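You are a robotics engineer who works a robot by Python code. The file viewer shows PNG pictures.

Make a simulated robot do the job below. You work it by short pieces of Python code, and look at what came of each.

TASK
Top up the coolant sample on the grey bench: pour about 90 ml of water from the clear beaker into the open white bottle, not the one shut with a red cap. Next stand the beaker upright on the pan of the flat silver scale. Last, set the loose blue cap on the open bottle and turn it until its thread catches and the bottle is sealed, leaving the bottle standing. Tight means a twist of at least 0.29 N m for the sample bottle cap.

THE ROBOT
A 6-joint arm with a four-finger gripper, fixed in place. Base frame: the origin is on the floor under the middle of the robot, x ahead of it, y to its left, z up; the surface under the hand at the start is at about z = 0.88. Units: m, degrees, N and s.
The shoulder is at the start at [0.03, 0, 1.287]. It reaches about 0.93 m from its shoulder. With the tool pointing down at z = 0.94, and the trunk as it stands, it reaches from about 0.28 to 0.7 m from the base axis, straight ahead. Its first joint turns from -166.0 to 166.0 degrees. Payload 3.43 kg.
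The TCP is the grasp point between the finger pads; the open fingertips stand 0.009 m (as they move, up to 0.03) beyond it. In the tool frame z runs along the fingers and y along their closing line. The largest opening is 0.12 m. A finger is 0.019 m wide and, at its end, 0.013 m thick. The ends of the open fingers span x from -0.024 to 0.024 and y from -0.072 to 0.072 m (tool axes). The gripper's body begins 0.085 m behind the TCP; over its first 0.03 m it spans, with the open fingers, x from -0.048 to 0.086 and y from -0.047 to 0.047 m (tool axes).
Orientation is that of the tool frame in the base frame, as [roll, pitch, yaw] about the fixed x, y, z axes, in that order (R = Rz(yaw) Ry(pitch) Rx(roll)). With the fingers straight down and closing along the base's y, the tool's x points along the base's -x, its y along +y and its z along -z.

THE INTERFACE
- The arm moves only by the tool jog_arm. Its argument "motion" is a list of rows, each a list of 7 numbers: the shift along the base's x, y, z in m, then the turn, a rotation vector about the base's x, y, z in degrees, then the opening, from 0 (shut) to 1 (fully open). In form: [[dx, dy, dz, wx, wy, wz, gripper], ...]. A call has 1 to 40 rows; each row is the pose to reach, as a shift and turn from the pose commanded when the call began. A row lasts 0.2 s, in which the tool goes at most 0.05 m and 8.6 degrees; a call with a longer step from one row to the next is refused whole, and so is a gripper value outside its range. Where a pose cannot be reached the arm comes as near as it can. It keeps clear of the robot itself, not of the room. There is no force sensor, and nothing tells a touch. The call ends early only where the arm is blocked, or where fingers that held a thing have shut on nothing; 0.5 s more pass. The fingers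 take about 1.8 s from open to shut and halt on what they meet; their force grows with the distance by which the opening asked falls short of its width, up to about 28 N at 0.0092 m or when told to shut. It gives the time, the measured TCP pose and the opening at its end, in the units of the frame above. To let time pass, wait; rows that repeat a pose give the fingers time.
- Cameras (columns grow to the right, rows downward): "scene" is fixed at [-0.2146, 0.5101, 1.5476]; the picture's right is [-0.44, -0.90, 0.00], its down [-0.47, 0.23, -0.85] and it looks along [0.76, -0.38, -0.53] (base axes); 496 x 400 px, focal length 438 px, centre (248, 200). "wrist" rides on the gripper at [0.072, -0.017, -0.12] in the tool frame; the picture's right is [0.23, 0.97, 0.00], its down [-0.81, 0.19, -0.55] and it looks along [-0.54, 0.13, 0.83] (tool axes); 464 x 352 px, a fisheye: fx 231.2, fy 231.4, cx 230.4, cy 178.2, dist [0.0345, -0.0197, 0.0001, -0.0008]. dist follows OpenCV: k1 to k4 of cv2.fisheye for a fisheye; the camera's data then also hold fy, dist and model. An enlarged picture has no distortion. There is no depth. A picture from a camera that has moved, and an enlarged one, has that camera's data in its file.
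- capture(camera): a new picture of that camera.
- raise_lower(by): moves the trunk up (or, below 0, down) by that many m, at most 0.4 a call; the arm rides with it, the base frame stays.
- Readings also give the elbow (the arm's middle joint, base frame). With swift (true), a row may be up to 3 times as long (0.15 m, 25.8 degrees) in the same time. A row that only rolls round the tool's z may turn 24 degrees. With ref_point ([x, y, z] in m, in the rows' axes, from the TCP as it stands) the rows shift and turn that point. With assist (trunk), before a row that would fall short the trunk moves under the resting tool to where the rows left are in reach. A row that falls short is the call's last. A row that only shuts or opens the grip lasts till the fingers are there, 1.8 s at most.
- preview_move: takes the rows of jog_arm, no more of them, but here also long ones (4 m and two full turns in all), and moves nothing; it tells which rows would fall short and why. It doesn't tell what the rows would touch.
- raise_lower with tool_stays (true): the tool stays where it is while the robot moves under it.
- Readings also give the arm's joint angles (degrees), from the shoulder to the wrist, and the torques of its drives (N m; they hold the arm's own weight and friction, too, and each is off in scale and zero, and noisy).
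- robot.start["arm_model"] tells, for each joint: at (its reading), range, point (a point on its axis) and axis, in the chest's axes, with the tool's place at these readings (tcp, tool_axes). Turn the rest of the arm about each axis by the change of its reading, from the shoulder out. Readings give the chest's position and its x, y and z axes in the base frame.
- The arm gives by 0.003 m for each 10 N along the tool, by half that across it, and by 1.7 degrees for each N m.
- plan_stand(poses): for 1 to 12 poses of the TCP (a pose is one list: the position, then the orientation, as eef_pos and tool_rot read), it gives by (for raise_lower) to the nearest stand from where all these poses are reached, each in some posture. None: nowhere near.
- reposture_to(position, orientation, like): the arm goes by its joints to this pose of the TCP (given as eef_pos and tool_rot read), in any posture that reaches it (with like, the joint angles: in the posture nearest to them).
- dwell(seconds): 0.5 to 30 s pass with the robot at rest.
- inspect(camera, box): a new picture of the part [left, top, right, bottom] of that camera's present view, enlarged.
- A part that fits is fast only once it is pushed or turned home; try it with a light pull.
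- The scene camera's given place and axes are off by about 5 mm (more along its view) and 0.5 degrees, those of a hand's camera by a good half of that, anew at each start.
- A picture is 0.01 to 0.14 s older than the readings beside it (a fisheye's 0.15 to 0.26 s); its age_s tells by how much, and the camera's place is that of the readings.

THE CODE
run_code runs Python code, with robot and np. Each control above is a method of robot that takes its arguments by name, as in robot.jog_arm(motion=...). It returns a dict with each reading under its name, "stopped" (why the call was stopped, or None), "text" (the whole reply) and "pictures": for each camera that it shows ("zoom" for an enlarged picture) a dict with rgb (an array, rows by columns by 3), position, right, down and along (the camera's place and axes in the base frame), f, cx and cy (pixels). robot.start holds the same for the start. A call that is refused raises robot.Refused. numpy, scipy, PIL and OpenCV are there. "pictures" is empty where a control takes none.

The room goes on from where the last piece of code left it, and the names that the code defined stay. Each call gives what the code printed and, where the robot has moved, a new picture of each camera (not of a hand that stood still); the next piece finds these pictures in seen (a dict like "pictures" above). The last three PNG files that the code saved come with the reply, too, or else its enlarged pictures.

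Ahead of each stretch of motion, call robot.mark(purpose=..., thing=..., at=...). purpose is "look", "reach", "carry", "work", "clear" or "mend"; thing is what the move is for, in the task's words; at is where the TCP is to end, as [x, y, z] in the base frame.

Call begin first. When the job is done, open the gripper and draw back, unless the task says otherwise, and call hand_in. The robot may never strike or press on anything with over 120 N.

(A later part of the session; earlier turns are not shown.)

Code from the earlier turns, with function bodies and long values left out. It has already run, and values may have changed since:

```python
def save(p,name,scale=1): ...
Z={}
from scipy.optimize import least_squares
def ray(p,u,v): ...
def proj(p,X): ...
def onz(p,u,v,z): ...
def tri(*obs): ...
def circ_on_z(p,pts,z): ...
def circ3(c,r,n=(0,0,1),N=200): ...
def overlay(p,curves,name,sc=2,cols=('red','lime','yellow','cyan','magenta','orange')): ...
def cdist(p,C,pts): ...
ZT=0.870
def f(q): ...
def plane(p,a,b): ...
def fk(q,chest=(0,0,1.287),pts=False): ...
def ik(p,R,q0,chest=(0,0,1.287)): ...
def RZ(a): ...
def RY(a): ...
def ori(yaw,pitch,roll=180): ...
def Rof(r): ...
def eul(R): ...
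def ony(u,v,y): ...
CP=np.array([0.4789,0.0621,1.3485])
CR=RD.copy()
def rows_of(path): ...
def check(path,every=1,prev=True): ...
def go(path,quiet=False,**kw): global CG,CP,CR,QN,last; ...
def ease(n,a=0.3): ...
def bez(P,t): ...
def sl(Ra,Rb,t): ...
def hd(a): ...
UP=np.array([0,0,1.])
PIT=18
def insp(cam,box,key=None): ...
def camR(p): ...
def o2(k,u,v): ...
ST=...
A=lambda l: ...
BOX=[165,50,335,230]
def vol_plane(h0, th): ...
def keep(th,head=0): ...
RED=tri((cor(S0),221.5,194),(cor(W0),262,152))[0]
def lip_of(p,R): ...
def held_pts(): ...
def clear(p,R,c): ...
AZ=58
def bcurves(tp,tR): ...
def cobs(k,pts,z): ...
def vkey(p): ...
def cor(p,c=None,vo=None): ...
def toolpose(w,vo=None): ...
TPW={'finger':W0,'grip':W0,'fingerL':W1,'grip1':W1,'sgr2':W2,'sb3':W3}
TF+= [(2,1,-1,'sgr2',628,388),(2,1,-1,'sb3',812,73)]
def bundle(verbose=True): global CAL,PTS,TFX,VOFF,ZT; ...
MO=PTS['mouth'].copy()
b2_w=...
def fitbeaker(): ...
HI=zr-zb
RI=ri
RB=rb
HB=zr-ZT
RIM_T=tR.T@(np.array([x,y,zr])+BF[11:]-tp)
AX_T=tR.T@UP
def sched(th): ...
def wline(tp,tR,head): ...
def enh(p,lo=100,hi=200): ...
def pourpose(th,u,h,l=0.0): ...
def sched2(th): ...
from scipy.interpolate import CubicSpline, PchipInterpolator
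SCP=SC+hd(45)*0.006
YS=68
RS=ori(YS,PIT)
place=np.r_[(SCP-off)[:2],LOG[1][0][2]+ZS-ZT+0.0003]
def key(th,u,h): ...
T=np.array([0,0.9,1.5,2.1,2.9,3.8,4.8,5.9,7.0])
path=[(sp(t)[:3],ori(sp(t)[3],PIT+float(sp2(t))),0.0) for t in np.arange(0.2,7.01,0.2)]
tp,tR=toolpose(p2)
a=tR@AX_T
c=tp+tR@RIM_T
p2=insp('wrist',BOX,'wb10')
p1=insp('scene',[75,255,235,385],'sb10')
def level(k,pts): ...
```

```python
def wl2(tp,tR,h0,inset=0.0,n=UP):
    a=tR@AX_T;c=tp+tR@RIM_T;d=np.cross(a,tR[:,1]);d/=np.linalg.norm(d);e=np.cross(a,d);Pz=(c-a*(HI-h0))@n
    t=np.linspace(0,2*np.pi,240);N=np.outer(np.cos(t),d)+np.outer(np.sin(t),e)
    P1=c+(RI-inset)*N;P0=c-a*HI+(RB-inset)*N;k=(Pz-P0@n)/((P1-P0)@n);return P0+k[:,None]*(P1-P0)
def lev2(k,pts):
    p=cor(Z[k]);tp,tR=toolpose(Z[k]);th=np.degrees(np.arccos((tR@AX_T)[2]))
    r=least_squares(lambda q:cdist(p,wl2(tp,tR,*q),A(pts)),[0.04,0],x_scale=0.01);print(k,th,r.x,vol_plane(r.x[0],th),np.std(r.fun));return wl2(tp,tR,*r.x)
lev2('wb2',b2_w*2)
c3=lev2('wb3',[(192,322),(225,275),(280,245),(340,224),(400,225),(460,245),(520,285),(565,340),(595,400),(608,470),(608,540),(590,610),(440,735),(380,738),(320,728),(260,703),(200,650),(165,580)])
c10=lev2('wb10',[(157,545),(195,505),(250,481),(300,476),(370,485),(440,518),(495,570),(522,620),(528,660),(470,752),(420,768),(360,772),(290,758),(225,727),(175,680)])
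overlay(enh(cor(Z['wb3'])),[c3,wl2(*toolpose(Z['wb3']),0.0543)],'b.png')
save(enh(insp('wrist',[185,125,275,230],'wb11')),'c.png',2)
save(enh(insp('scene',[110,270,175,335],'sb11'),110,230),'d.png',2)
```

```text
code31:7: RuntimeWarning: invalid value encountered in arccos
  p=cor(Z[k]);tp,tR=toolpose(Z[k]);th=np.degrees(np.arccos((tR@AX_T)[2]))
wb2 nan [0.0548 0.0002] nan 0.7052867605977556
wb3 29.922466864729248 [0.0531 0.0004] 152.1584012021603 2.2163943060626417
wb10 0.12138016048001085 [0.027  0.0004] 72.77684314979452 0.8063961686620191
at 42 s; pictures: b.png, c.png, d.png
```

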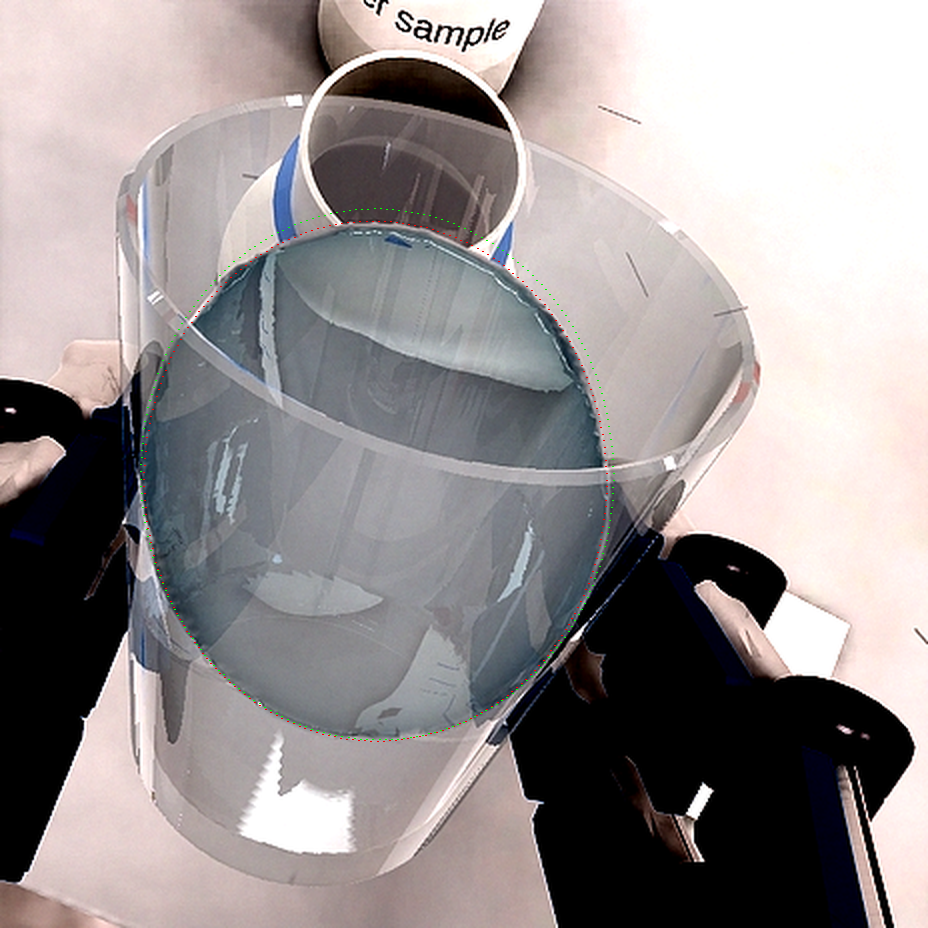

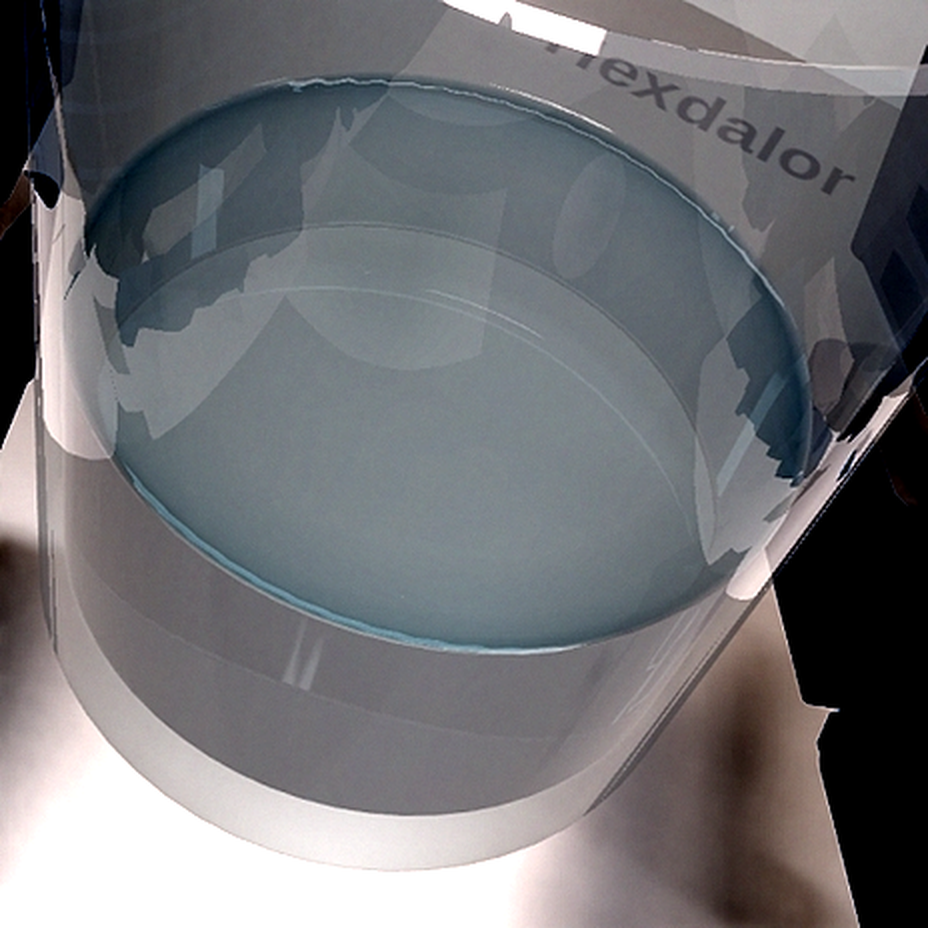

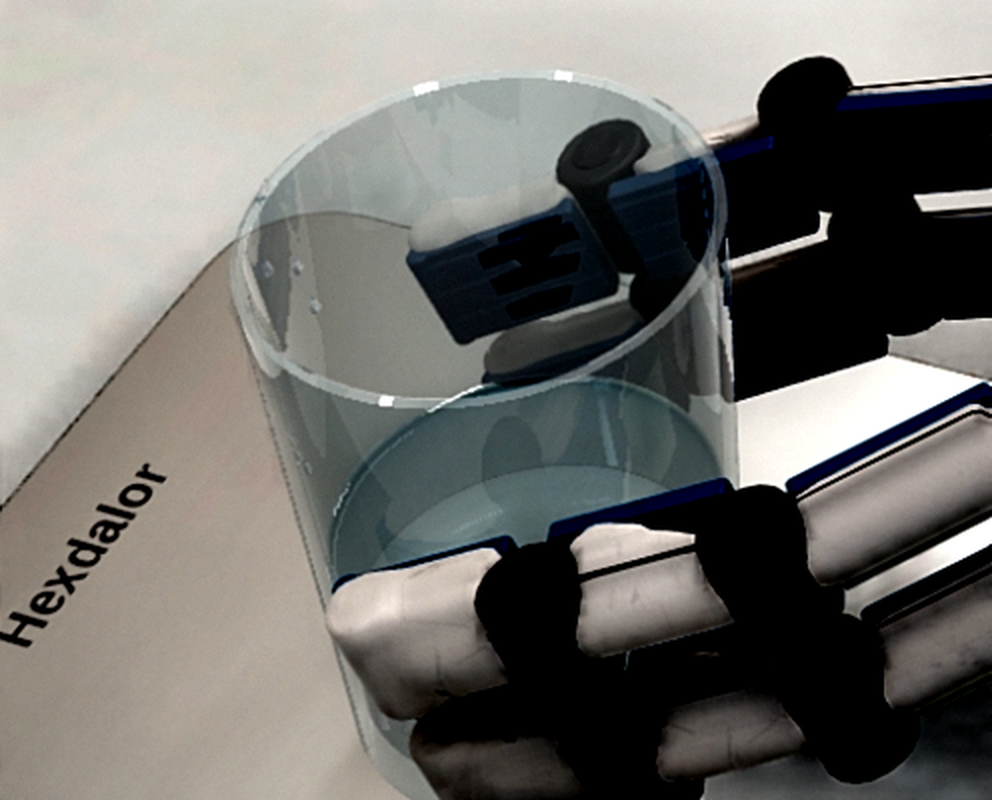

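```python
def key(th,u,h): return np.r_[pourpose(th,u,h,0.0)[0],AZ,th]
THE=67.1;UE=0.002;HE=(UE+0.0196)/np.tan(np.radians(THE+3.6))+0.0026
K2=np.array([np.r_[CP,YS,0],[place[0]+0.001,place[1]-0.012,place[2]+0.04,YS,0],[0.408,0.34,1.03,66.5,0],[0.435,0.19,1.075,62,0],[0.475,0.05,1.088,59,7],key(24,-0.012,0.064)+[-0.008,0.004,0,0,0],key(40,-0.003,0.033),key(55,0.001,0.018),key(62,UE,0.0128),key(THE,UE,HE)])
T2=np.array([0,0.9,1.7,2.6,3.5,4.3,5.0,5.8,6.6,8.0])
sp=CubicSpline(T2,K2,bc_type='clamped');sp2=PchipInterpolator(T2,K2[:,4])
path=[]
for t in np.arange(0.2,8.01,0.2):
    th=float(sp2(min(t,8)))
    if t<5.79: path.append((sp(t)[:3],ori(sp(t)[3],PIT+th),0.0))
    else: path.append((*pourpose(th,np.interp(th,[55,62],[0.001,UE]),np.interp(th,[55,62,THE],[0.018,0.0128,HE])),0.0))
cl=[round(clear(p,R,MO),4).item() for p,R,g in path];print(cl)
t_=robot.preview_move(motion=rows_of(path))['text'];print(t_)
assert min(cl)>0.0022 and 'every row' in t_
robot.mark(purpose='mend',thing='pour the missing 8 ml from the clear beaker into the open white bottle',at=[float(v) for v in path[-1][0]])
r=go(path,True)
p1=insp('scene',[255,170,335,234],'sb12');p2=insp('wrist',BOX,'wb12')
tp,tR=toolpose(p2);print('tilt',np.degrees(np.arccos((tR@AX_T)[2])),'lip-mouth',(lip_of(tp,tR)-MO)@np.c_[hd(AZ),hd(AZ+90),UP])
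save(p1,'b.png',2);overlay(enh(cor(p2)),[wline(tp,tR,h) for h in (0,0.002,0.004)],'c.png')
```

```text
[0.1827, 0.1821, 0.1816, 0.1815, 0.1812, 0.1802, 0.1777, 0.1729, 0.1648, 0.1523, 0.1354, 0.116, 0.099, 0.078, 0.058, 0.0452, 0.0357, 0.0271, 0.0225, 0.0251, 0.0256, 0.0232, 0.0193, 0.015, 0.0112, 0.0085, 0.0067, 0.0056, 0.005, 0.0044, 0.0039, 0.0035, 0.0031, 0.003, 0.0029, 0.0028, 0.0028, 0.0027, 0.0027, 0.0027]
every row is in reach
stopped None | cmd [0.5119 0.0072 1.049 ] meas-cmd [ 0.0002 -0.001  -0.0001] [ 0.03 -0.14 -0.01] grip 0.066
tilt 66.99864438188456 lip-mouth [0.0042 0.0007 0.0095]
at 51 s; pictures: scene, wrist, b.png, c.png
```

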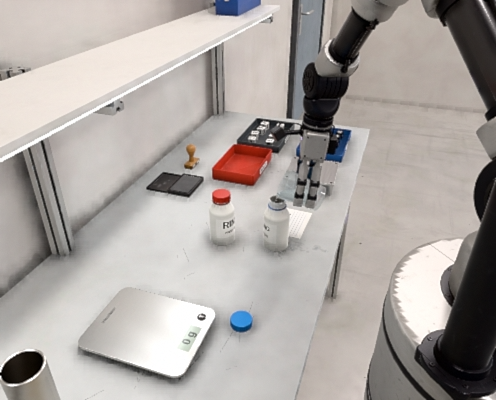

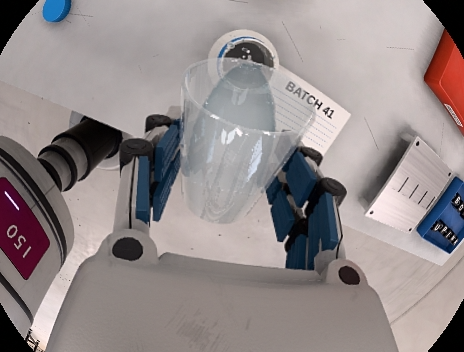

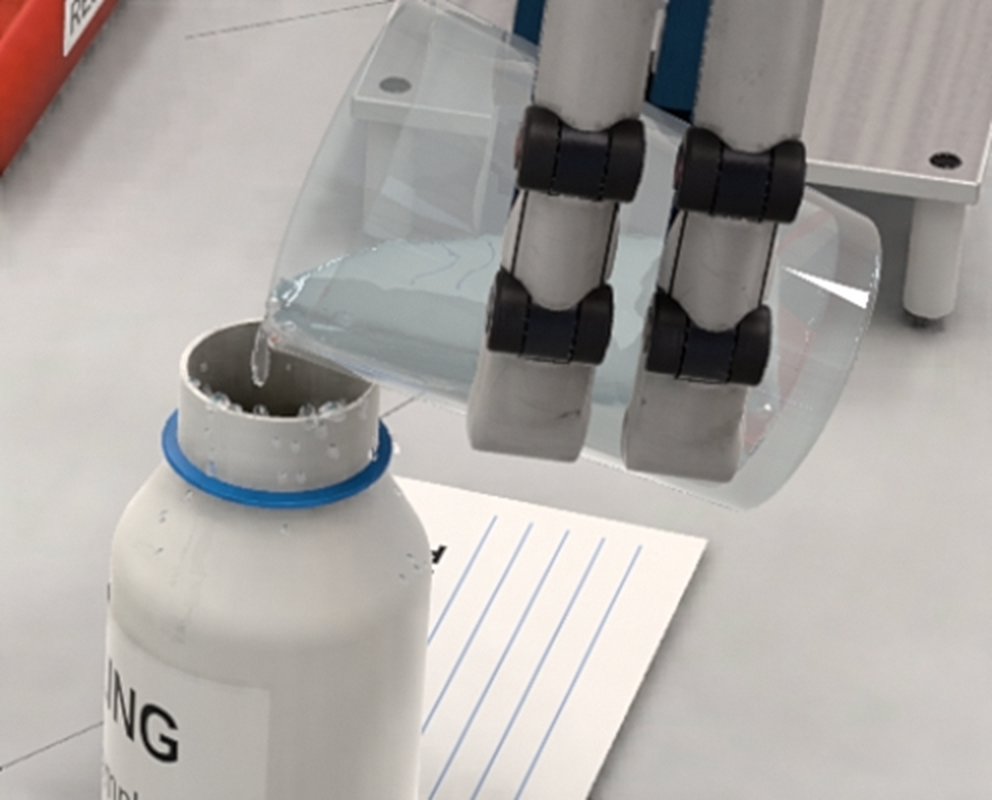

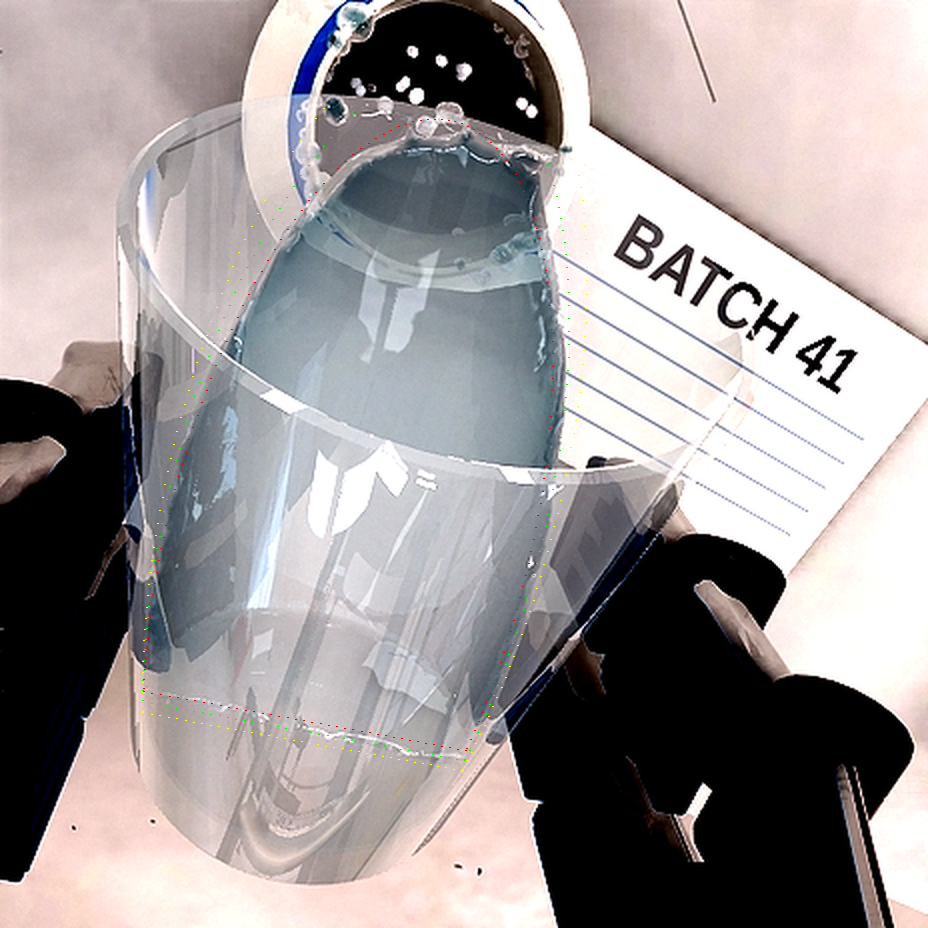

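```python
p2=insp('wrist',BOX,'wb13');tp,tR=toolpose(p2)
place2=place-UP*0.0012
K=np.array([np.r_[CP,AZ,THE],key(55,0.000,0.019),key(40,-0.003,0.033),key(24,-0.012,0.064)+[-0.008,0.004,0,0,0],[0.475,0.05,1.088,59,7],[0.435,0.19,1.075,62,0],[0.408,0.34,1.03,66.5,0],[place[0],place[1]-0.005,place[2]+0.03,YS,0],np.r_[place2,YS,0]])
sp=CubicSpline(T,K,bc_type='clamped');sp2=PchipInterpolator(np.r_[-1,T],np.r_[THE,K[:,4]])
path=[(sp(t)[:3],ori(sp(t)[3],PIT+float(sp2(t))),0.0) for t in np.arange(0.2,7.01,0.2)]
assert min(clear(p,R,MO) for p,R,g in path[:16])>0.002
robot.mark(purpose='carry',thing='clear beaker onto the pan of the silver scale',at=[float(v) for v in place2])
r=go(path)
overlay(enh(cor(p2)),[wline(tp,tR,h) for h in (0,0.002,0.004)],'b.png')
save(enh(insp('wrist',BOX,'wb14')),'c.png',2);save(insp('scene',[75,255,235,385],'sb14'),'d.png',1.5)
```

```text
time_s: 60.4
eef_pos: [0.4019, 0.4081, 0.9435]
tool_rot: [-179.7, -72.2, 67.6]
grip_width: 0.066
joint angles: [-33.9, 74.3, 0.0, 114.0, 147.2, 79.1, -4.6]
joint torques: [-0.87, -21.85, 0.78, -1.6, -0.13, 2.19, -0.06]
elbow: [0.32, 0.194, 1.3469]
joints allow a turn about the tool's z of: [170.0, -160.0]
trunk travel left (down, up): [-0.198, 0.242]
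chest position: [-0.0012, -0.0013, 1.2879]
chest axes: [[1.0, 0.0, 0.0], [0.0, 1.0, 0.0], [0.0, 0.0, 1.0]]
stopped None | cmd [0.4013 0.4083 0.9418] meas-cmd [ 0.0006 -0.0002  0.0017] [ 0.22  0.01 -0.11] grip 0.066
at 60 s; pictures: scene, wrist, b.png, c.png, d.png
```

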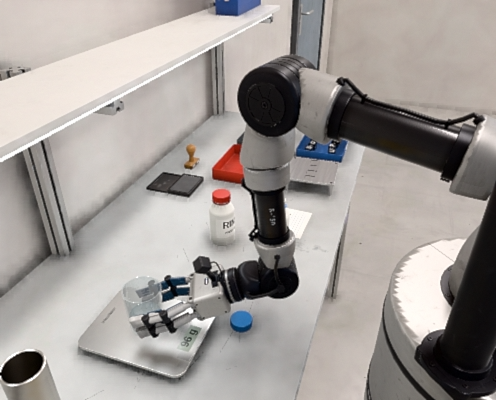

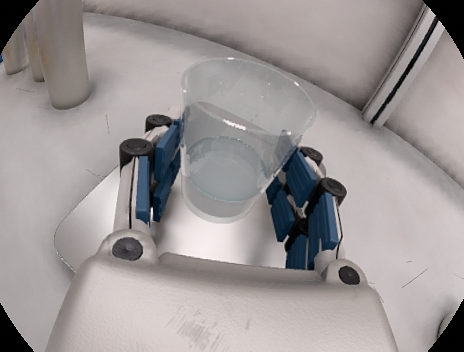

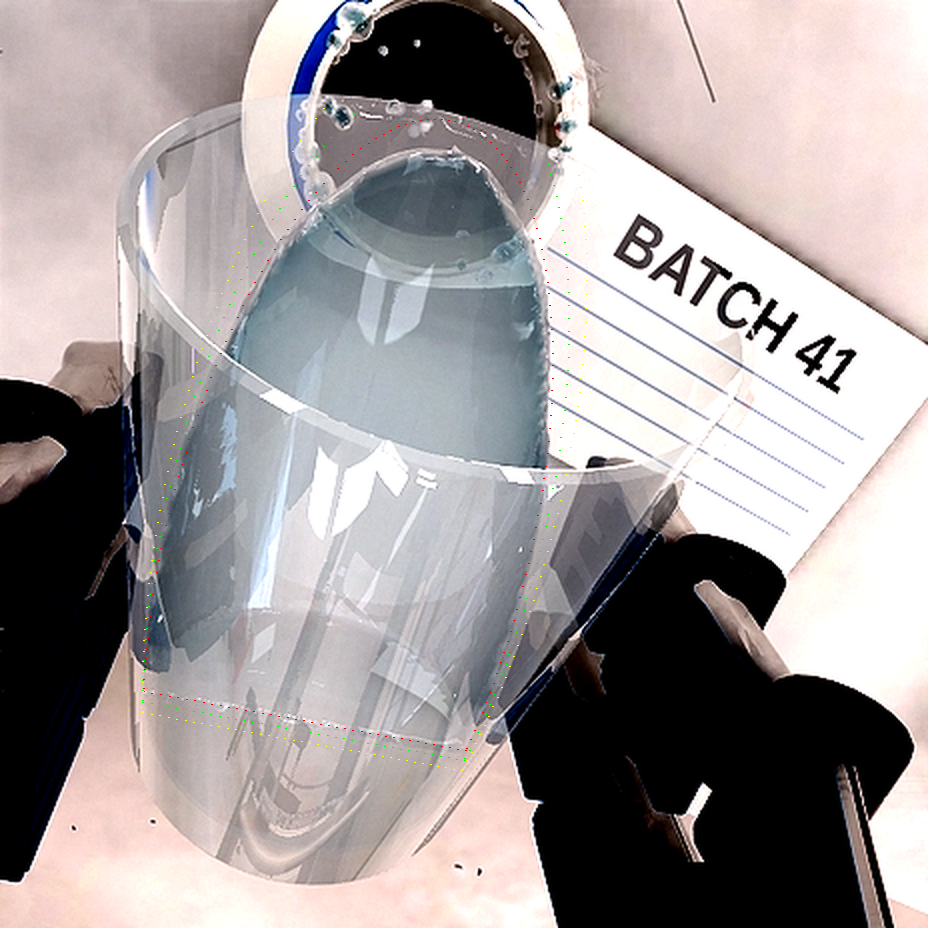

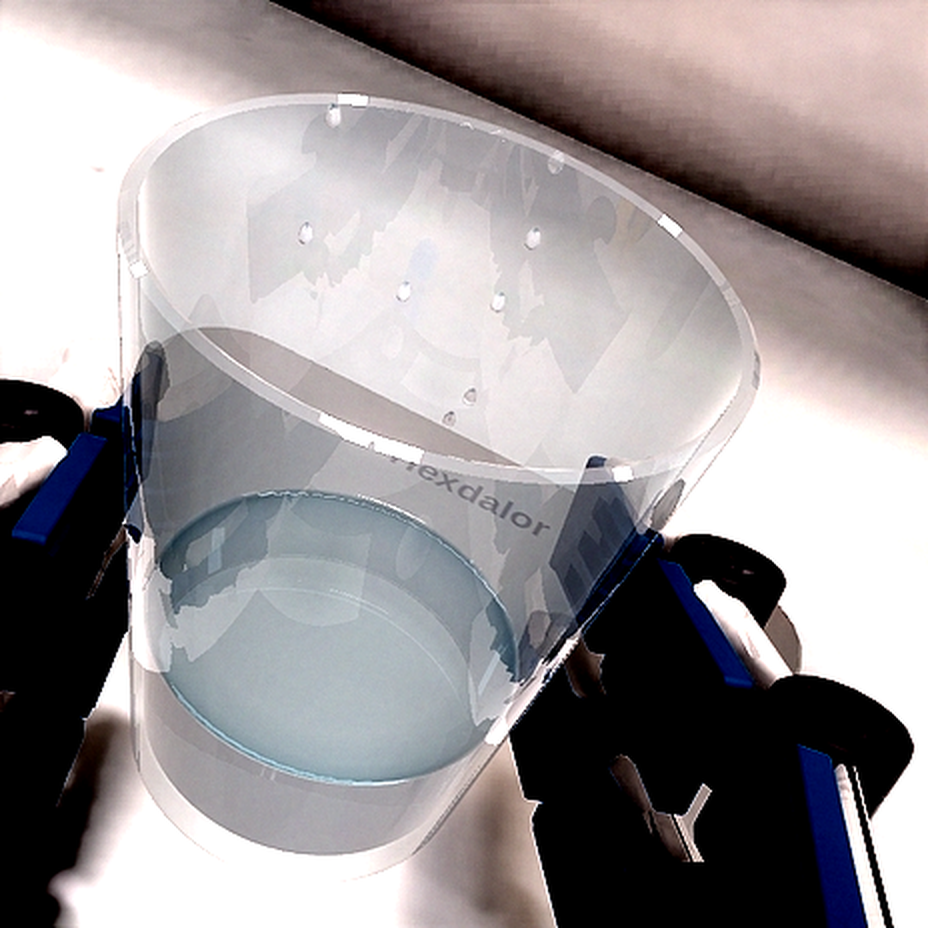

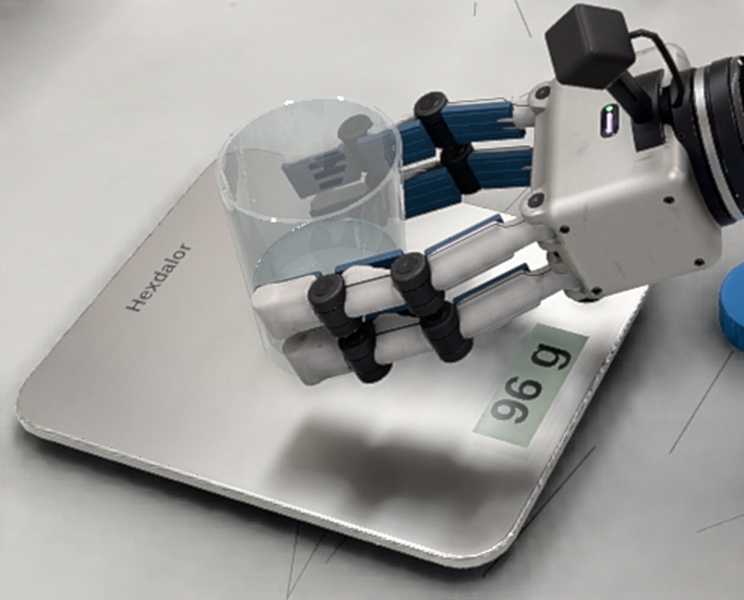

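```python
print(level('wb14',[(160,560),(190,522),(245,496),(300,491),(370,501),(440,536),(490,585),(514,635),(470,760),(420,780),(360,784),(290,771),(225,740),(175,695)]))
CAP=PTS['cap'].copy()
print(CAP,circ_on_z(cor(Z['cap6']),A([(675,375),(700,420),(745,449),(795,457),(850,447),(900,415),(923,378)]),ZT),circ_on_z(cor(Z['wc3']),A([(500,812),(540,826),(580,828),(625,815),(658,785),(671,745)]),ZT))
RC=ori(45,90,0)
preC=np.array([CAP[0],CAP[1],0.965])
def hand_pts(g):
    w=g*0.06
    P=[[a,b,c] for a in np.linspace(-0.025,0.025,5) for b in(-w-0.022,-w,w,w+0.022) for c in np.linspace(-0.06,0.022,8)]
    P+=[[a,b,c] for a in np.linspace(-0.05,0.05,5) for b in np.linspace(-0.05,0.05,5) for c in np.linspace(-0.3,-0.085,10)]
    P+=[[a,b,c] for a in (0.06,0.1) for b in (-0.04,0.005) for c in (-0.16,-0.105)]
    return np.array(P)
def cylclear(p,R,g,c,r,ztop):
    P=hand_pts(g)@R.T+p;return np.hypot(np.maximum(np.hypot(*(P[:,:2]-c[:2]).T)-r,0),np.maximum(P[:,2]-ztop,0)).min()
path=[(CP.copy(),CR.copy(),0.85)]
N=27
for i,t in enumerate(ease(N,0.15)):
    k=np.r_[np.zeros(5),ease(N-5,0.2)][i]
    path.append((bez([CP,CP-RS[:,2]*0.17,preC+UP*0.08,preC],t),sl(RS,RC,k),0.85-0.2*k))
print([(round(cylclear(p,R,g,SCP,0.036,0.994),3).item(),round(cylclear(p,R,g,MO,0.031,1.014),3).item(),round((hand_pts(g)@R.T+p)[:,2].min(),3).item()) for p,R,g in path])
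check(path,2)
```

```text
(np.float64(0.023617037405938082), np.float64(63.20245896008219), np.float64(0.9915028587621036))
[0.3474 0.2478 0.896 ] (array([0.348 , 0.2479, 0.0216]), np.float64(0.0001645976626363983)) (array([0.3469, 0.2486, 0.0223]), np.float64(8.608209822944554e-05))
[(0.015, 0.183, 0.911), (0.015, 0.183, 0.912), (0.015, 0.183, 0.914), (0.015, 0.182, 0.918), (0.02, 0.182, 0.925), (0.028, 0.182, 0.931), (0.039, 0.181, 0.937), (0.047, 0.174, 0.942), (0.053, 0.16, 0.943), (0.057, 0.141, 0.943), (0.061, 0.122, 0.942), (0.066, 0.11, 0.942), (0.067, 0.107, 0.942), (0.068, 0.112, 0.942), (0.069, 0.121, 0.943), (0.069, 0.126, 0.944), (0.068, 0.124, 0.945), (0.068, 0.124, 0.947), (0.068, 0.129, 0.948), (0.07, 0.135, 0.949), (0.073, 0.144, 0.95), (0.078, 0.154, 0.951), (0.084, 0.162, 0.951), (0.091, 0.167, 0.95), (0.097, 0.173, 0.947), (0.1, 0.178, 0.945), (0.099, 0.18, 0.943), (0.099, 0.18, 0.943)]
0 [0.401 0.408 0.942] [-34.  74.   0. 114. 147.  79.  -5.] err 0.0 wrist [0.313 0.19  1.018] step 0.0 0.0
2 [0.398 0.401 0.944] [-33.  74.   0. 115. 146.  80.  -5.] err 0.0 wrist [0.31  0.183 1.021] step 0.007 0.0
4 [0.387 0.372 0.955] [-30.  72.   0. 121. 144.  83.  -8.] err 0.0 wrist [0.299 0.154 1.032] step 0.019 0.0
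6 [0.375 0.342 0.968] [-26.  71.   0. 126. 140.  85. -12.] err 0.0 wrist [0.288 0.123 1.045] step 0.017 0.4
8 [0.366 0.317 0.98 ] [-19.  68.   0. 129. 129.  81. -19.] err 0.0 wrist [0.298 0.093 1.062] step 0.014 5.6
10 [0.359 0.297 0.99 ] [-13.  63.   0. 127. 113.  71. -25.] err 0.0 wrist [0.333 0.07  1.087] step 0.011 9.1
12 [0.354 0.281 0.999] [-11.  57.   0. 124.  98.  61. -28.] err 0.0 wrist [0.368 0.064 1.118] step 0.009 9.2
14 [0.351 0.269 1.004] [-11.  53.   0. 121.  84.  54. -28.] err 0.0 wrist [0.397 0.074 1.15 ] step 0.006 9.2
16 [0.349 0.26  1.007] [-14.  49.   0. 119.  70.  48. -27.] err 0.0 wrist [0.415 0.097 1.181] step 0.004 9.2
18 [0.348 0.254 1.005] [-18.  46.   0. 117.  58.  43. -27.] err 0.0 wrist [0.422 0.129 1.206] step 0.003 9.2
20 [0.347 0.251 1.   ] [-23.  44.   0. 116.  45.  36. -26.] err 0.0 wrist [0.414 0.166 1.223] step 0.004 9.2
22 [0.347 0.249 0.99 ] [-29.  43.   0. 117.  31.  29. -24.] err 0.0 wrist [0.394 0.204 1.229] step 0.006 9.2
24 [0.347 0.248 0.975] [-35.  43.   0. 118.  13.  21. -16.] err 0.0 wrist [0.365 0.235 1.222] step 0.008 8.2
26 [0.347 0.248 0.965] [-38.  44.   0. 119.   1.  17.  -8.] err 0.0 wrist [0.348 0.247 1.213] step 0.003 2.4
27 [0.347 0.248 0.965] [-38.  44.   0. 119.   0.  17.  -7.] err 0.0 wrist [0.347 0.248 1.213] step 0.0 0.4
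every row is in reach
at 60 s; pictures: scene, wrist
```

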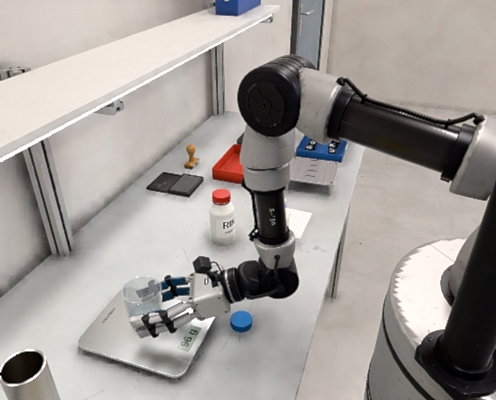

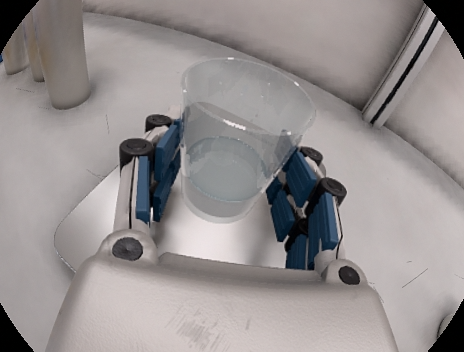

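```python
robot.mark(purpose='clear',thing='clear beaker',at=[float(v) for v in CP])
r=go([(CP.copy(),CR.copy(),0.85)],True)
assert r['grip_width']>0.095
path=[];N=30
for i,t in enumerate(ease(N,0.12)):
    k=np.r_[np.zeros(5),ease(N-5,0.2)][i]
    path.append((bez([CP,CP-RS[:,2]*0.17,preC+UP*0.08,preC],t),sl(RS,RC,k),0.85-0.2*k))
robot.mark(purpose='reach',thing='loose blue cap',at=[float(CAP[0]),float(CAP[1]),0.913])
r=go(path)
W4=robot.capture(camera='wrist')['pictures']['wrist'];u,v=proj(cor(W4),CAP)[0];print(u,v,'true-cmd',toolpose(W4)[0]-CP)
p=insp('wrist',[int(u-70),int(v-70),int(u+70),int(v+70)],'wc4')
overlay(cor(p),[circ3(CAP,0.022),circ3([*CAP[:2],ZT],0.022)],'b.png')
save(insp('scene',[185,245,295,340],'sc4'),'c.png',2)
```

```text
stopped None | cmd [0.4013 0.4083 0.9418] meas-cmd [0.0006 0.     0.0013] [ 0.12  0.02 -0.11] grip 0.1019
time_s: 67.6
eef_pos: [0.3468, 0.2497, 0.9658]
tool_rot: [180.0, 0.1, -135.2]
grip_width: 0.078
joint angles: [-38.1, 44.1, 0.0, 119.0, 0.1, 16.8, -6.8]
joint torques: [-0.14, -19.56, 0.72, -3.84, -0.02, 0.21, -0.05]
elbow: [0.2444, 0.1699, 1.5145]
joints allow a turn about the tool's z of: [180.0, -160.0]
trunk travel left (down, up): [-0.198, 0.242]
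chest position: [-0.0013, -0.0012, 1.2879]
chest axes: [[1.0, 0.0, 0.0001], [0.0, 1.0, 0.0], [-0.0001, 0.0, 1.0]]
stopped None | cmd [0.3474 0.2478 0.965 ] meas-cmd [-0.0006  0.0019  0.0008] [ 0.07 -0.07 -0.2 ] grip 0.078
228.98090390108666 125.91435830705558 true-cmd [-0.0002  0.001   0.0003]
at 68 s; pictures: scene, wrist, b.png, c.png
```

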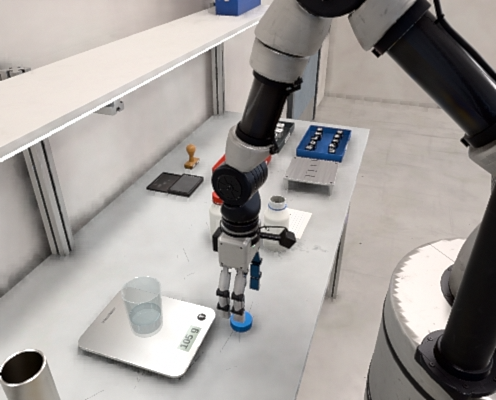

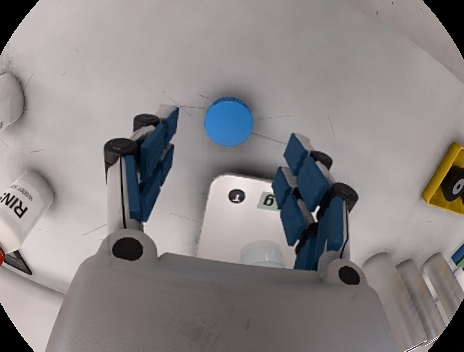

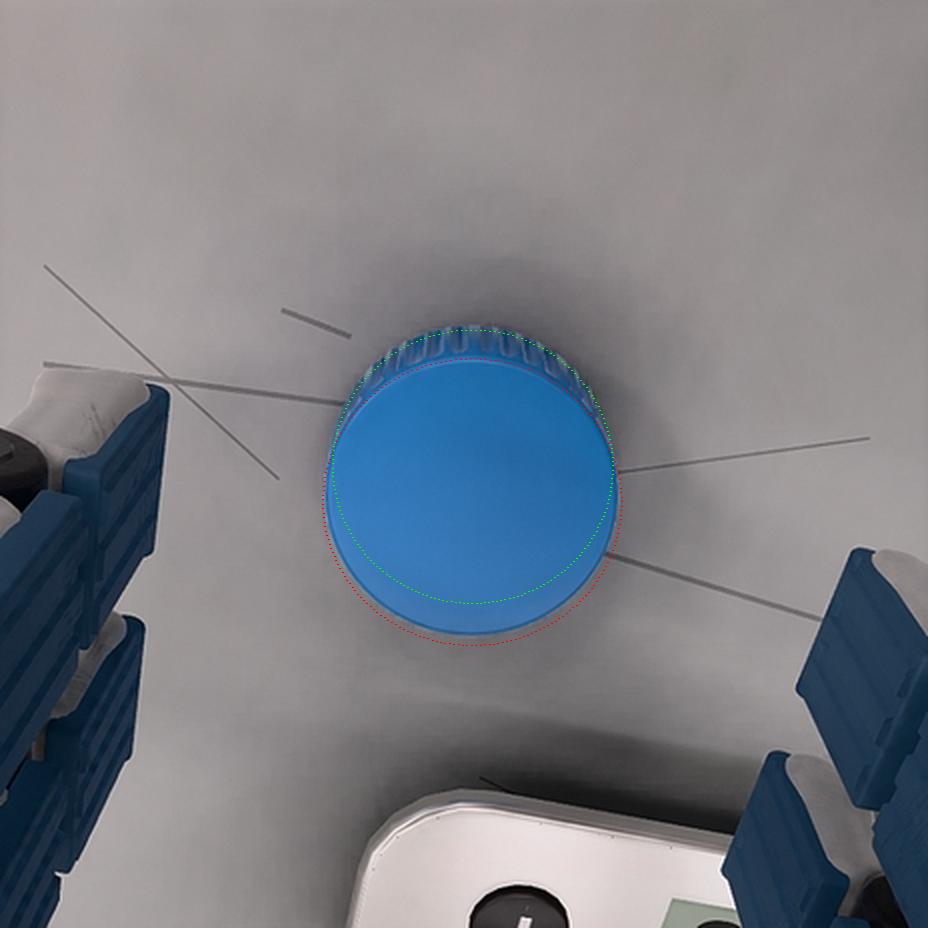

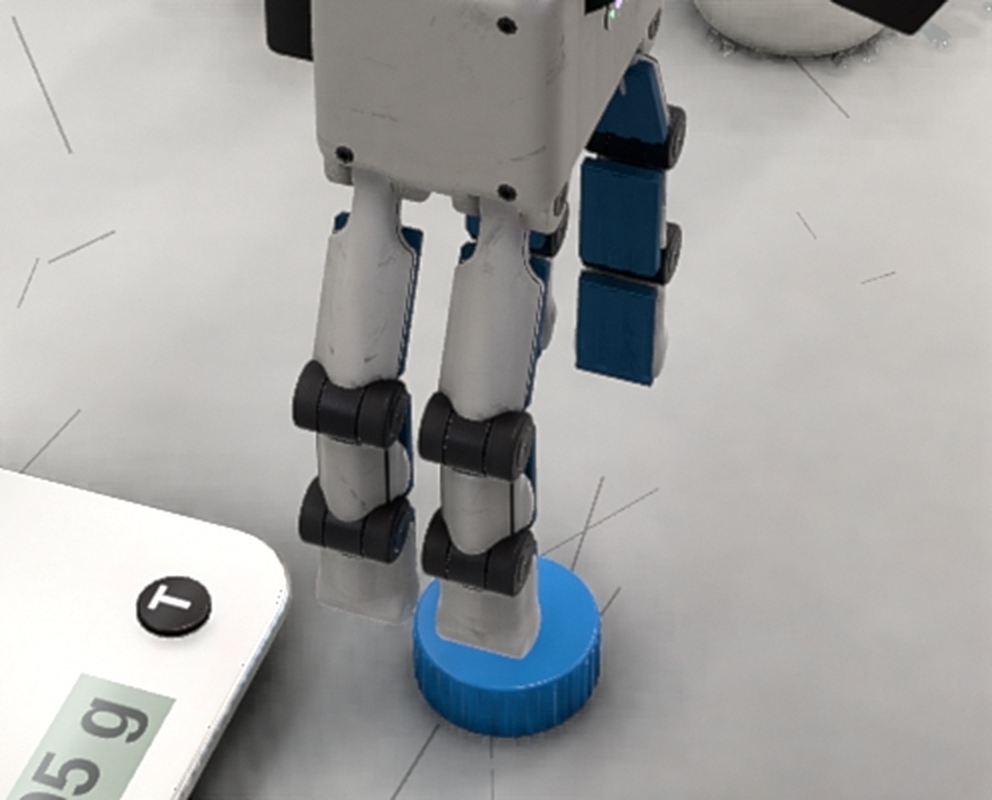

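```python
ST['cap'][1].append(cobs('wc4',[(325,500),(345,425),(400,371),(472,353),(545,371),(598,424),(619,498),(598,568),(545,618),(472,636),(400,619),(346,570)],0.896))
ST['s6'][1].append(o2('wc4',870,438));ST['s7'][1].append(o2('wc4',44,364))
ST['s11']=(1,[o2('wc4',281,310),o2('cap6',954,253),o2('wc3',665,865)])
ST['s12']=(1,[o2('wc4',44,265),o2('sc4',658,489)])
ST['s13']=(1,[o2('wc4',279,479),o2('wc3',710,772)])
ST['s14']=(1,[o2('wc4',351,336),o2('wc3',623,839)])
TPW['sc4']=W4;TF+=[(2,1,1,'sc4',560,205),(2,1,-1,'sc4',656,22)]
bundle(False);CAP=PTS['cap'].copy();MO=PTS['mouth'].copy();print(CAP,MO,'true-cmd',toolpose(W4)[0]-CP)
bias=(toolpose(W4)[0]-CP)*0.7
gc=np.array([CAP[0]-bias[0],CAP[1]-bias[1],ZT+0.0295+0.002]);print(gc)
assert np.linalg.norm(gc[:2]-CP[:2])<0.004 and 0.909<gc[2]<0.915
robot.mark(purpose='reach',thing='loose blue cap',at=[float(v) for v in gc])
path=[(CP+(gc-CP)*t,RC,0.65-0.15*t) for t in ease(6,0.4)]+[(gc,RC,0.0)]
r=go(path)
W5=robot.capture(camera='wrist')['pictures']['wrist'];print('true-cmd',toolpose(W5)[0]-CP)
CBOX=[170,105,290,225]
p=insp('wrist',CBOX,'wc5')
overlay(cor(p),[circ3(CAP,0.0216),circ3([*CAP[:2],ZT],0.022)],'b.png')
save(insp('scene',[200,280,285,345],'sc5'),'c.png',2)
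```

```text
wc4 [0.3468 0.2468 0.0216] 0.0001
CAL [-0.0001 -0.0021  0.0035  0.0053 -0.0021 -0.0065 -0.      0.0016 -0.0025 -0.0036  0.0011 -0.0004] ZT 0.8800778606366029
[[ 0.0244  0.0727 -0.0227]
 [ 0.0245  0.0735 -0.0564]
 [ 0.0243  0.0313 -0.0893]
 [ 0.0232  0.06    0.0074]
 [ 0.0048  0.0601  0.0077]]
[0.3078 0.1862 1.0847] [-0.      0.0001  0.0006  0.0008 -0.0001 -0.0012]
[0.4071 0.0457 1.4679] [-0.0002  0.0002  0.0005  0.0003  0.0001 -0.0001]
[ 0.473  -0.0247  1.1646] [ 0.0003  0.0002 -0.001   0.0002 -0.0008 -0.0009]
[0.5465 0.3029 1.0705] [ 0.0001 -0.0009  0.0001 -0.002  -0.0002  0.0077]
[0.6062 0.3641 1.0314] [-0.0003  0.     -0.0005 -0.      0.0001  0.    ]
[0.3472 0.2475 0.8957] [0.545  0.06   1.0133] true-cmd [-0.0002  0.0012  0.0009]
[0.3473 0.2466 0.9116]
time_s: 70.2
eef_pos: [0.3478, 0.2471, 0.9112]
tool_rot: [179.9, 0.0, -135.2]
grip_width: 0.0415
joint angles: [-37.8, 52.5, 0.0, 116.3, 0.2, 11.3, -7.2]
joint torques: [-0.33, -20.75, 0.71, -2.76, -0.01, 0.15, 0.01]
elbow: [0.2706, 0.1855, 1.4704]
joints allow a turn about the tool's z of: [180.0, -160.0]
trunk travel left (down, up): [-0.198, 0.242]
chest position: [-0.0012, -0.0013, 1.2879]
chest axes: [[1.0, 0.0, 0.0], [0.0, 1.0, 0.0], [0.0, 0.0, 1.0]]
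stopped None | cmd [0.3473 0.2466 0.9116] meas-cmd [ 0.0005  0.0005 -0.0004] [ 0.07  0.07 -0.2 ] grip 0.0415
true-cmd [ 0.0012 -0.0009  0.0013]
at 70 s; pictures: scene, wrist, b.png, c.png
```

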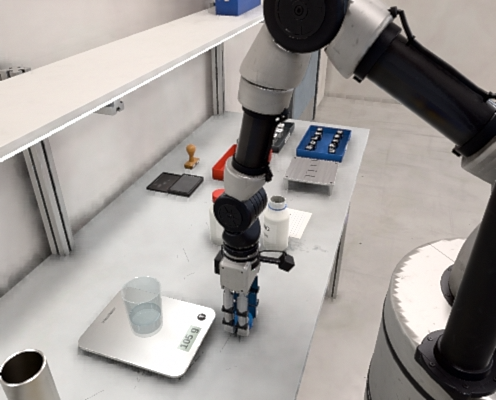

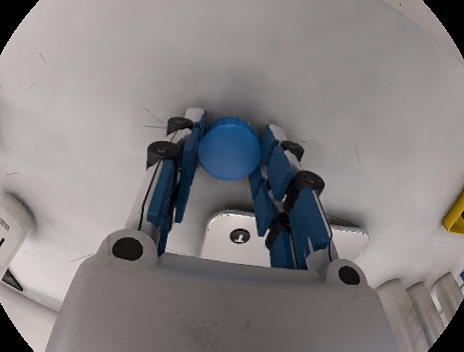

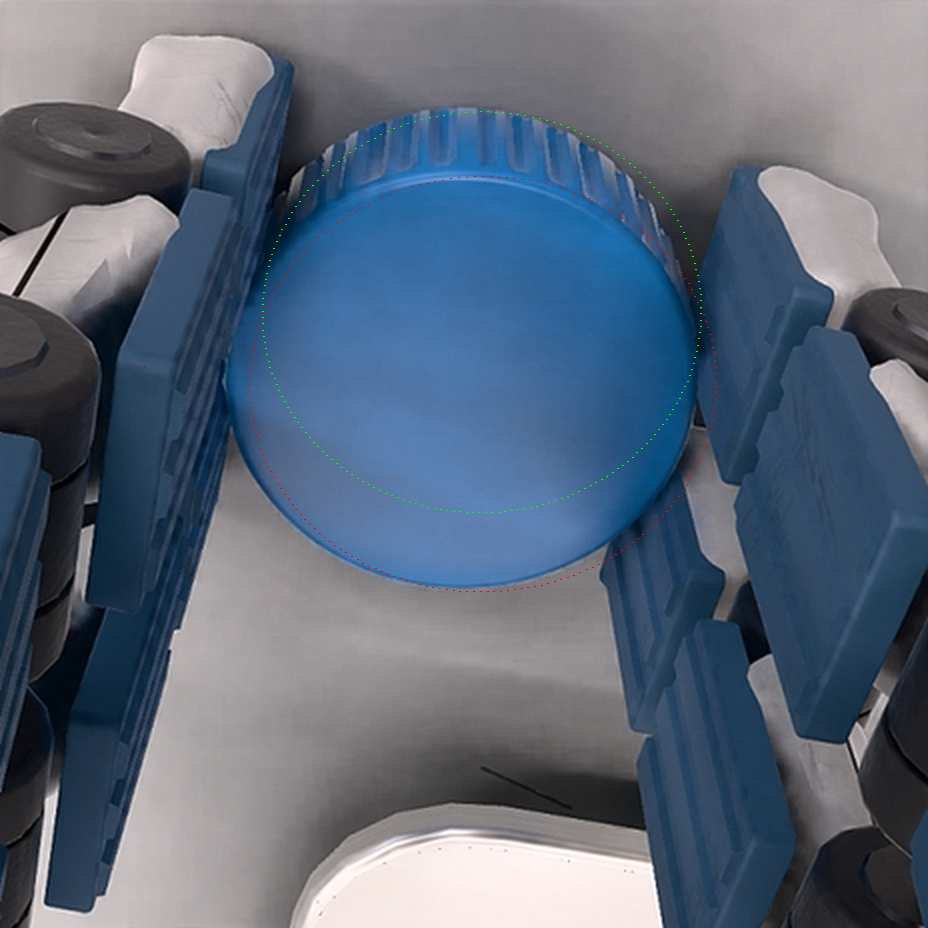

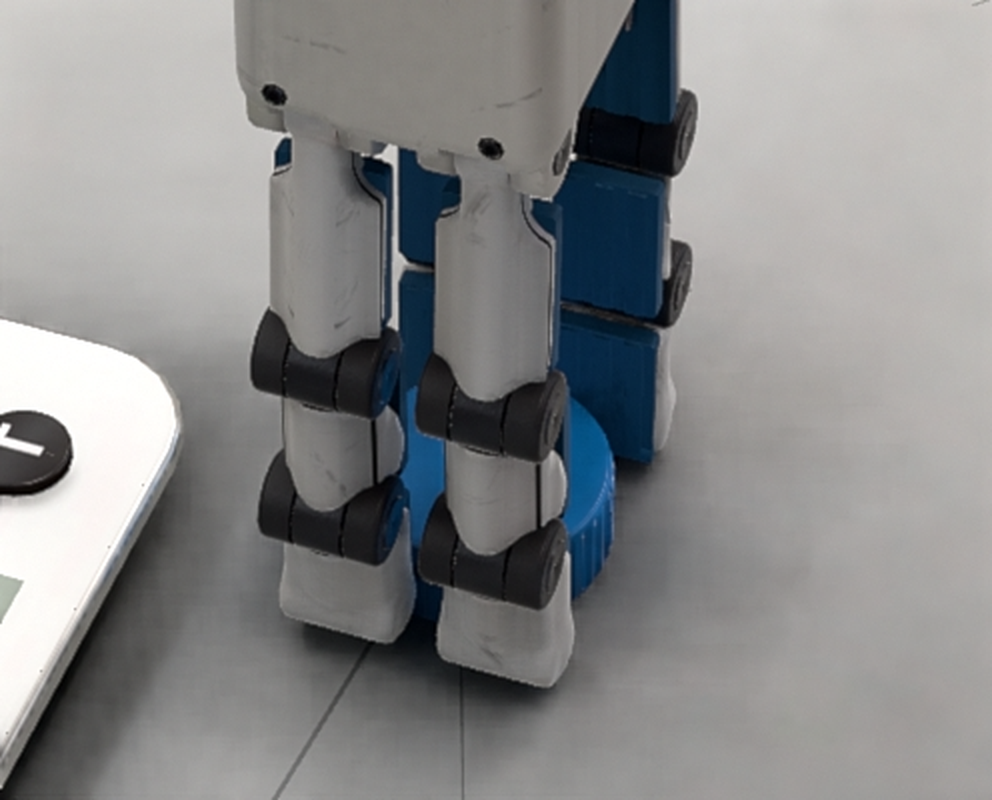

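```python
ctop=[(226,380),(245,305),(300,232),(380,183),(460,170),(550,186),(630,235),(683,305),(697,380),(680,465),(625,533),(550,574),(465,587),(380,575),(300,530),(245,460)]
c,sd=circ_on_z(cor(Z['wc5']),A(ctop),0.8965);tp,tR=toolpose(W5);CAP_T=tR.T@(np.array([c[0],c[1],0.8965])-tp);print(c,sd,CAP_T)
DZ=gc[2]-ZT   # commanded TCP height over the cap's lower edge
Y0=175
over=np.array([MO[0]-0.0004,MO[1]-0.0002,MO[2]+DZ+0.014])
path=[(bez([CP,CP+UP*0.17,over+[-0.05,0.05,0.07],over],t),ori(45+(Y0-45)*k,90,0),0.0) for t,k in zip(ease(23,0.3),np.r_[0,0,ease(21,0.25)])]
print([(round(cylclear(p,R,0.35,SCP,0.036,0.994),3).item(),round(cylclear(p-UP*0.01,R,0.35,MO,0.022,1.014),3).item(),round(cylclear(p,R,0.35,RED,0.031,1.016),3).item()) for p,R,g in path])
check(path,4,prev=False);t_=robot.preview_move(motion=rows_of(path))['text'];print(t_);assert 'every row' in t_
robot.mark(purpose='carry',thing='loose blue cap onto the open white bottle',at=[float(over[0]),float(over[1]),float(MO[2]+DZ-0.008)])
r=go(path)
W6=robot.capture(camera='wrist')['pictures']['wrist'];tp,tR=toolpose(W6);print('true-cmd',tp-CP)
p=insp('wrist',[170,85,290,205],'wc6')
def ccurves(tp,tR):return [circ3(tp+tR@CAP_T,0.0216,tR[:,2]),circ3(MO,0.019),circ3(MO-UP*0.0165,0.022),circ3(tp+tR@(CAP_T+[0,0,0.0165]),0.022,tR[:,2])]
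overlay(cor(p),ccurves(tp,tR),'b.png')
overlay(cor(insp('scene',[240,165,320,230],'sc6')),ccurves(tp,tR),'c.png')
```

```text
[0.3483 0.2458 0.0216] 0.00013206562914531 [0.0001 0.0002 0.0164]
[(0.082, 0.2, 0.185), (0.082, 0.2, 0.185), (0.084, 0.199, 0.185), (0.089, 0.198, 0.184), (0.101, 0.194, 0.185), (0.119, 0.187, 0.186), (0.128, 0.176, 0.183), (0.14, 0.159, 0.172), (0.154, 0.142, 0.159), (0.171, 0.125, 0.143), (0.187, 0.109, 0.128), (0.203, 0.095, 0.114), (0.218, 0.082, 0.102), (0.233, 0.071, 0.092), (0.247, 0.058, 0.083), (0.261, 0.046, 0.076), (0.274, 0.037, 0.069), (0.285, 0.031, 0.064), (0.293, 0.024, 0.06), (0.298, 0.018, 0.057), (0.302, 0.014, 0.056), (0.303, 0.013, 0.056), (0.303, 0.013, 0.056)]
0 [0.347 0.247 0.912] [-38.  52.   0. 117.   0.  11.  -7.] err 0.0 wrist [0.347 0.247 1.16 ] step 0.001 0.0
4 [0.352 0.242 0.96 ] [-37.  45.   0. 119.   0.  16. -14.] err 0.0 wrist [0.352 0.243 1.208] step 0.021 3.8
8 [0.39  0.207 1.044] [-30.  34.   0. 118.   0.  29. -51.] err 0.0 wrist [0.39  0.207 1.292] step 0.025 8.3
12 [0.452 0.149 1.086] [-19.  32.   0. 110.   0.  38. -95.] err 0.0 wrist [0.452 0.149 1.334] step 0.023 8.3
16 [0.514 0.089 1.083] [ -10.   37.    0.  100.    0.   43. -137.] err 0.0 wrist [0.514 0.089 1.331] step 0.02 8.3
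20 [0.543 0.061 1.06 ] [  -7.   43.    0.   94.    0.   43. -166.] err 0.0 wrist [0.543 0.061 1.308] step 0.005 3.8
22 [0.545 0.06  1.059] [  -7.   43.    0.   94.    0.   43. -168.] err 0.0 wrist [0.545 0.06  1.307] step 0.0 0.2
every row is in reach
time_s: 75.1
eef_pos: [0.5451, 0.0598, 1.0601]
tool_rot: [179.9, 0.0, -5.1]
grip_width: 0.0415
joint angles: [-6.7, 43.1, 0.0, 93.7, 0.0, 43.2, -168.2]
joint torques: [-0.2, -23.5, 0.74, -6.69, -0.04, 0.02, -0.06]
elbow: [0.2968, 0.0298, 1.5193]
joints allow a turn about the tool's z of: [340.0, 0.0]
trunk travel left (down, up): [-0.198, 0.242]
chest position: [-0.0012, -0.0012, 1.2879]
chest axes: [[1.0, 0.0, 0.0], [0.0, 1.0, -0.0001], [0.0, 0.0001, 1.0]]
stopped None | cmd [0.5446 0.0598 1.0588] meas-cmd [ 0.0005 -0.      0.0013] [-0.1   0.01 -0.1 ] grip 0.0415
true-cmd [0.0032 0.0009 0.0008]
at 75 s; pictures: scene, wrist, b.png, c.png
```

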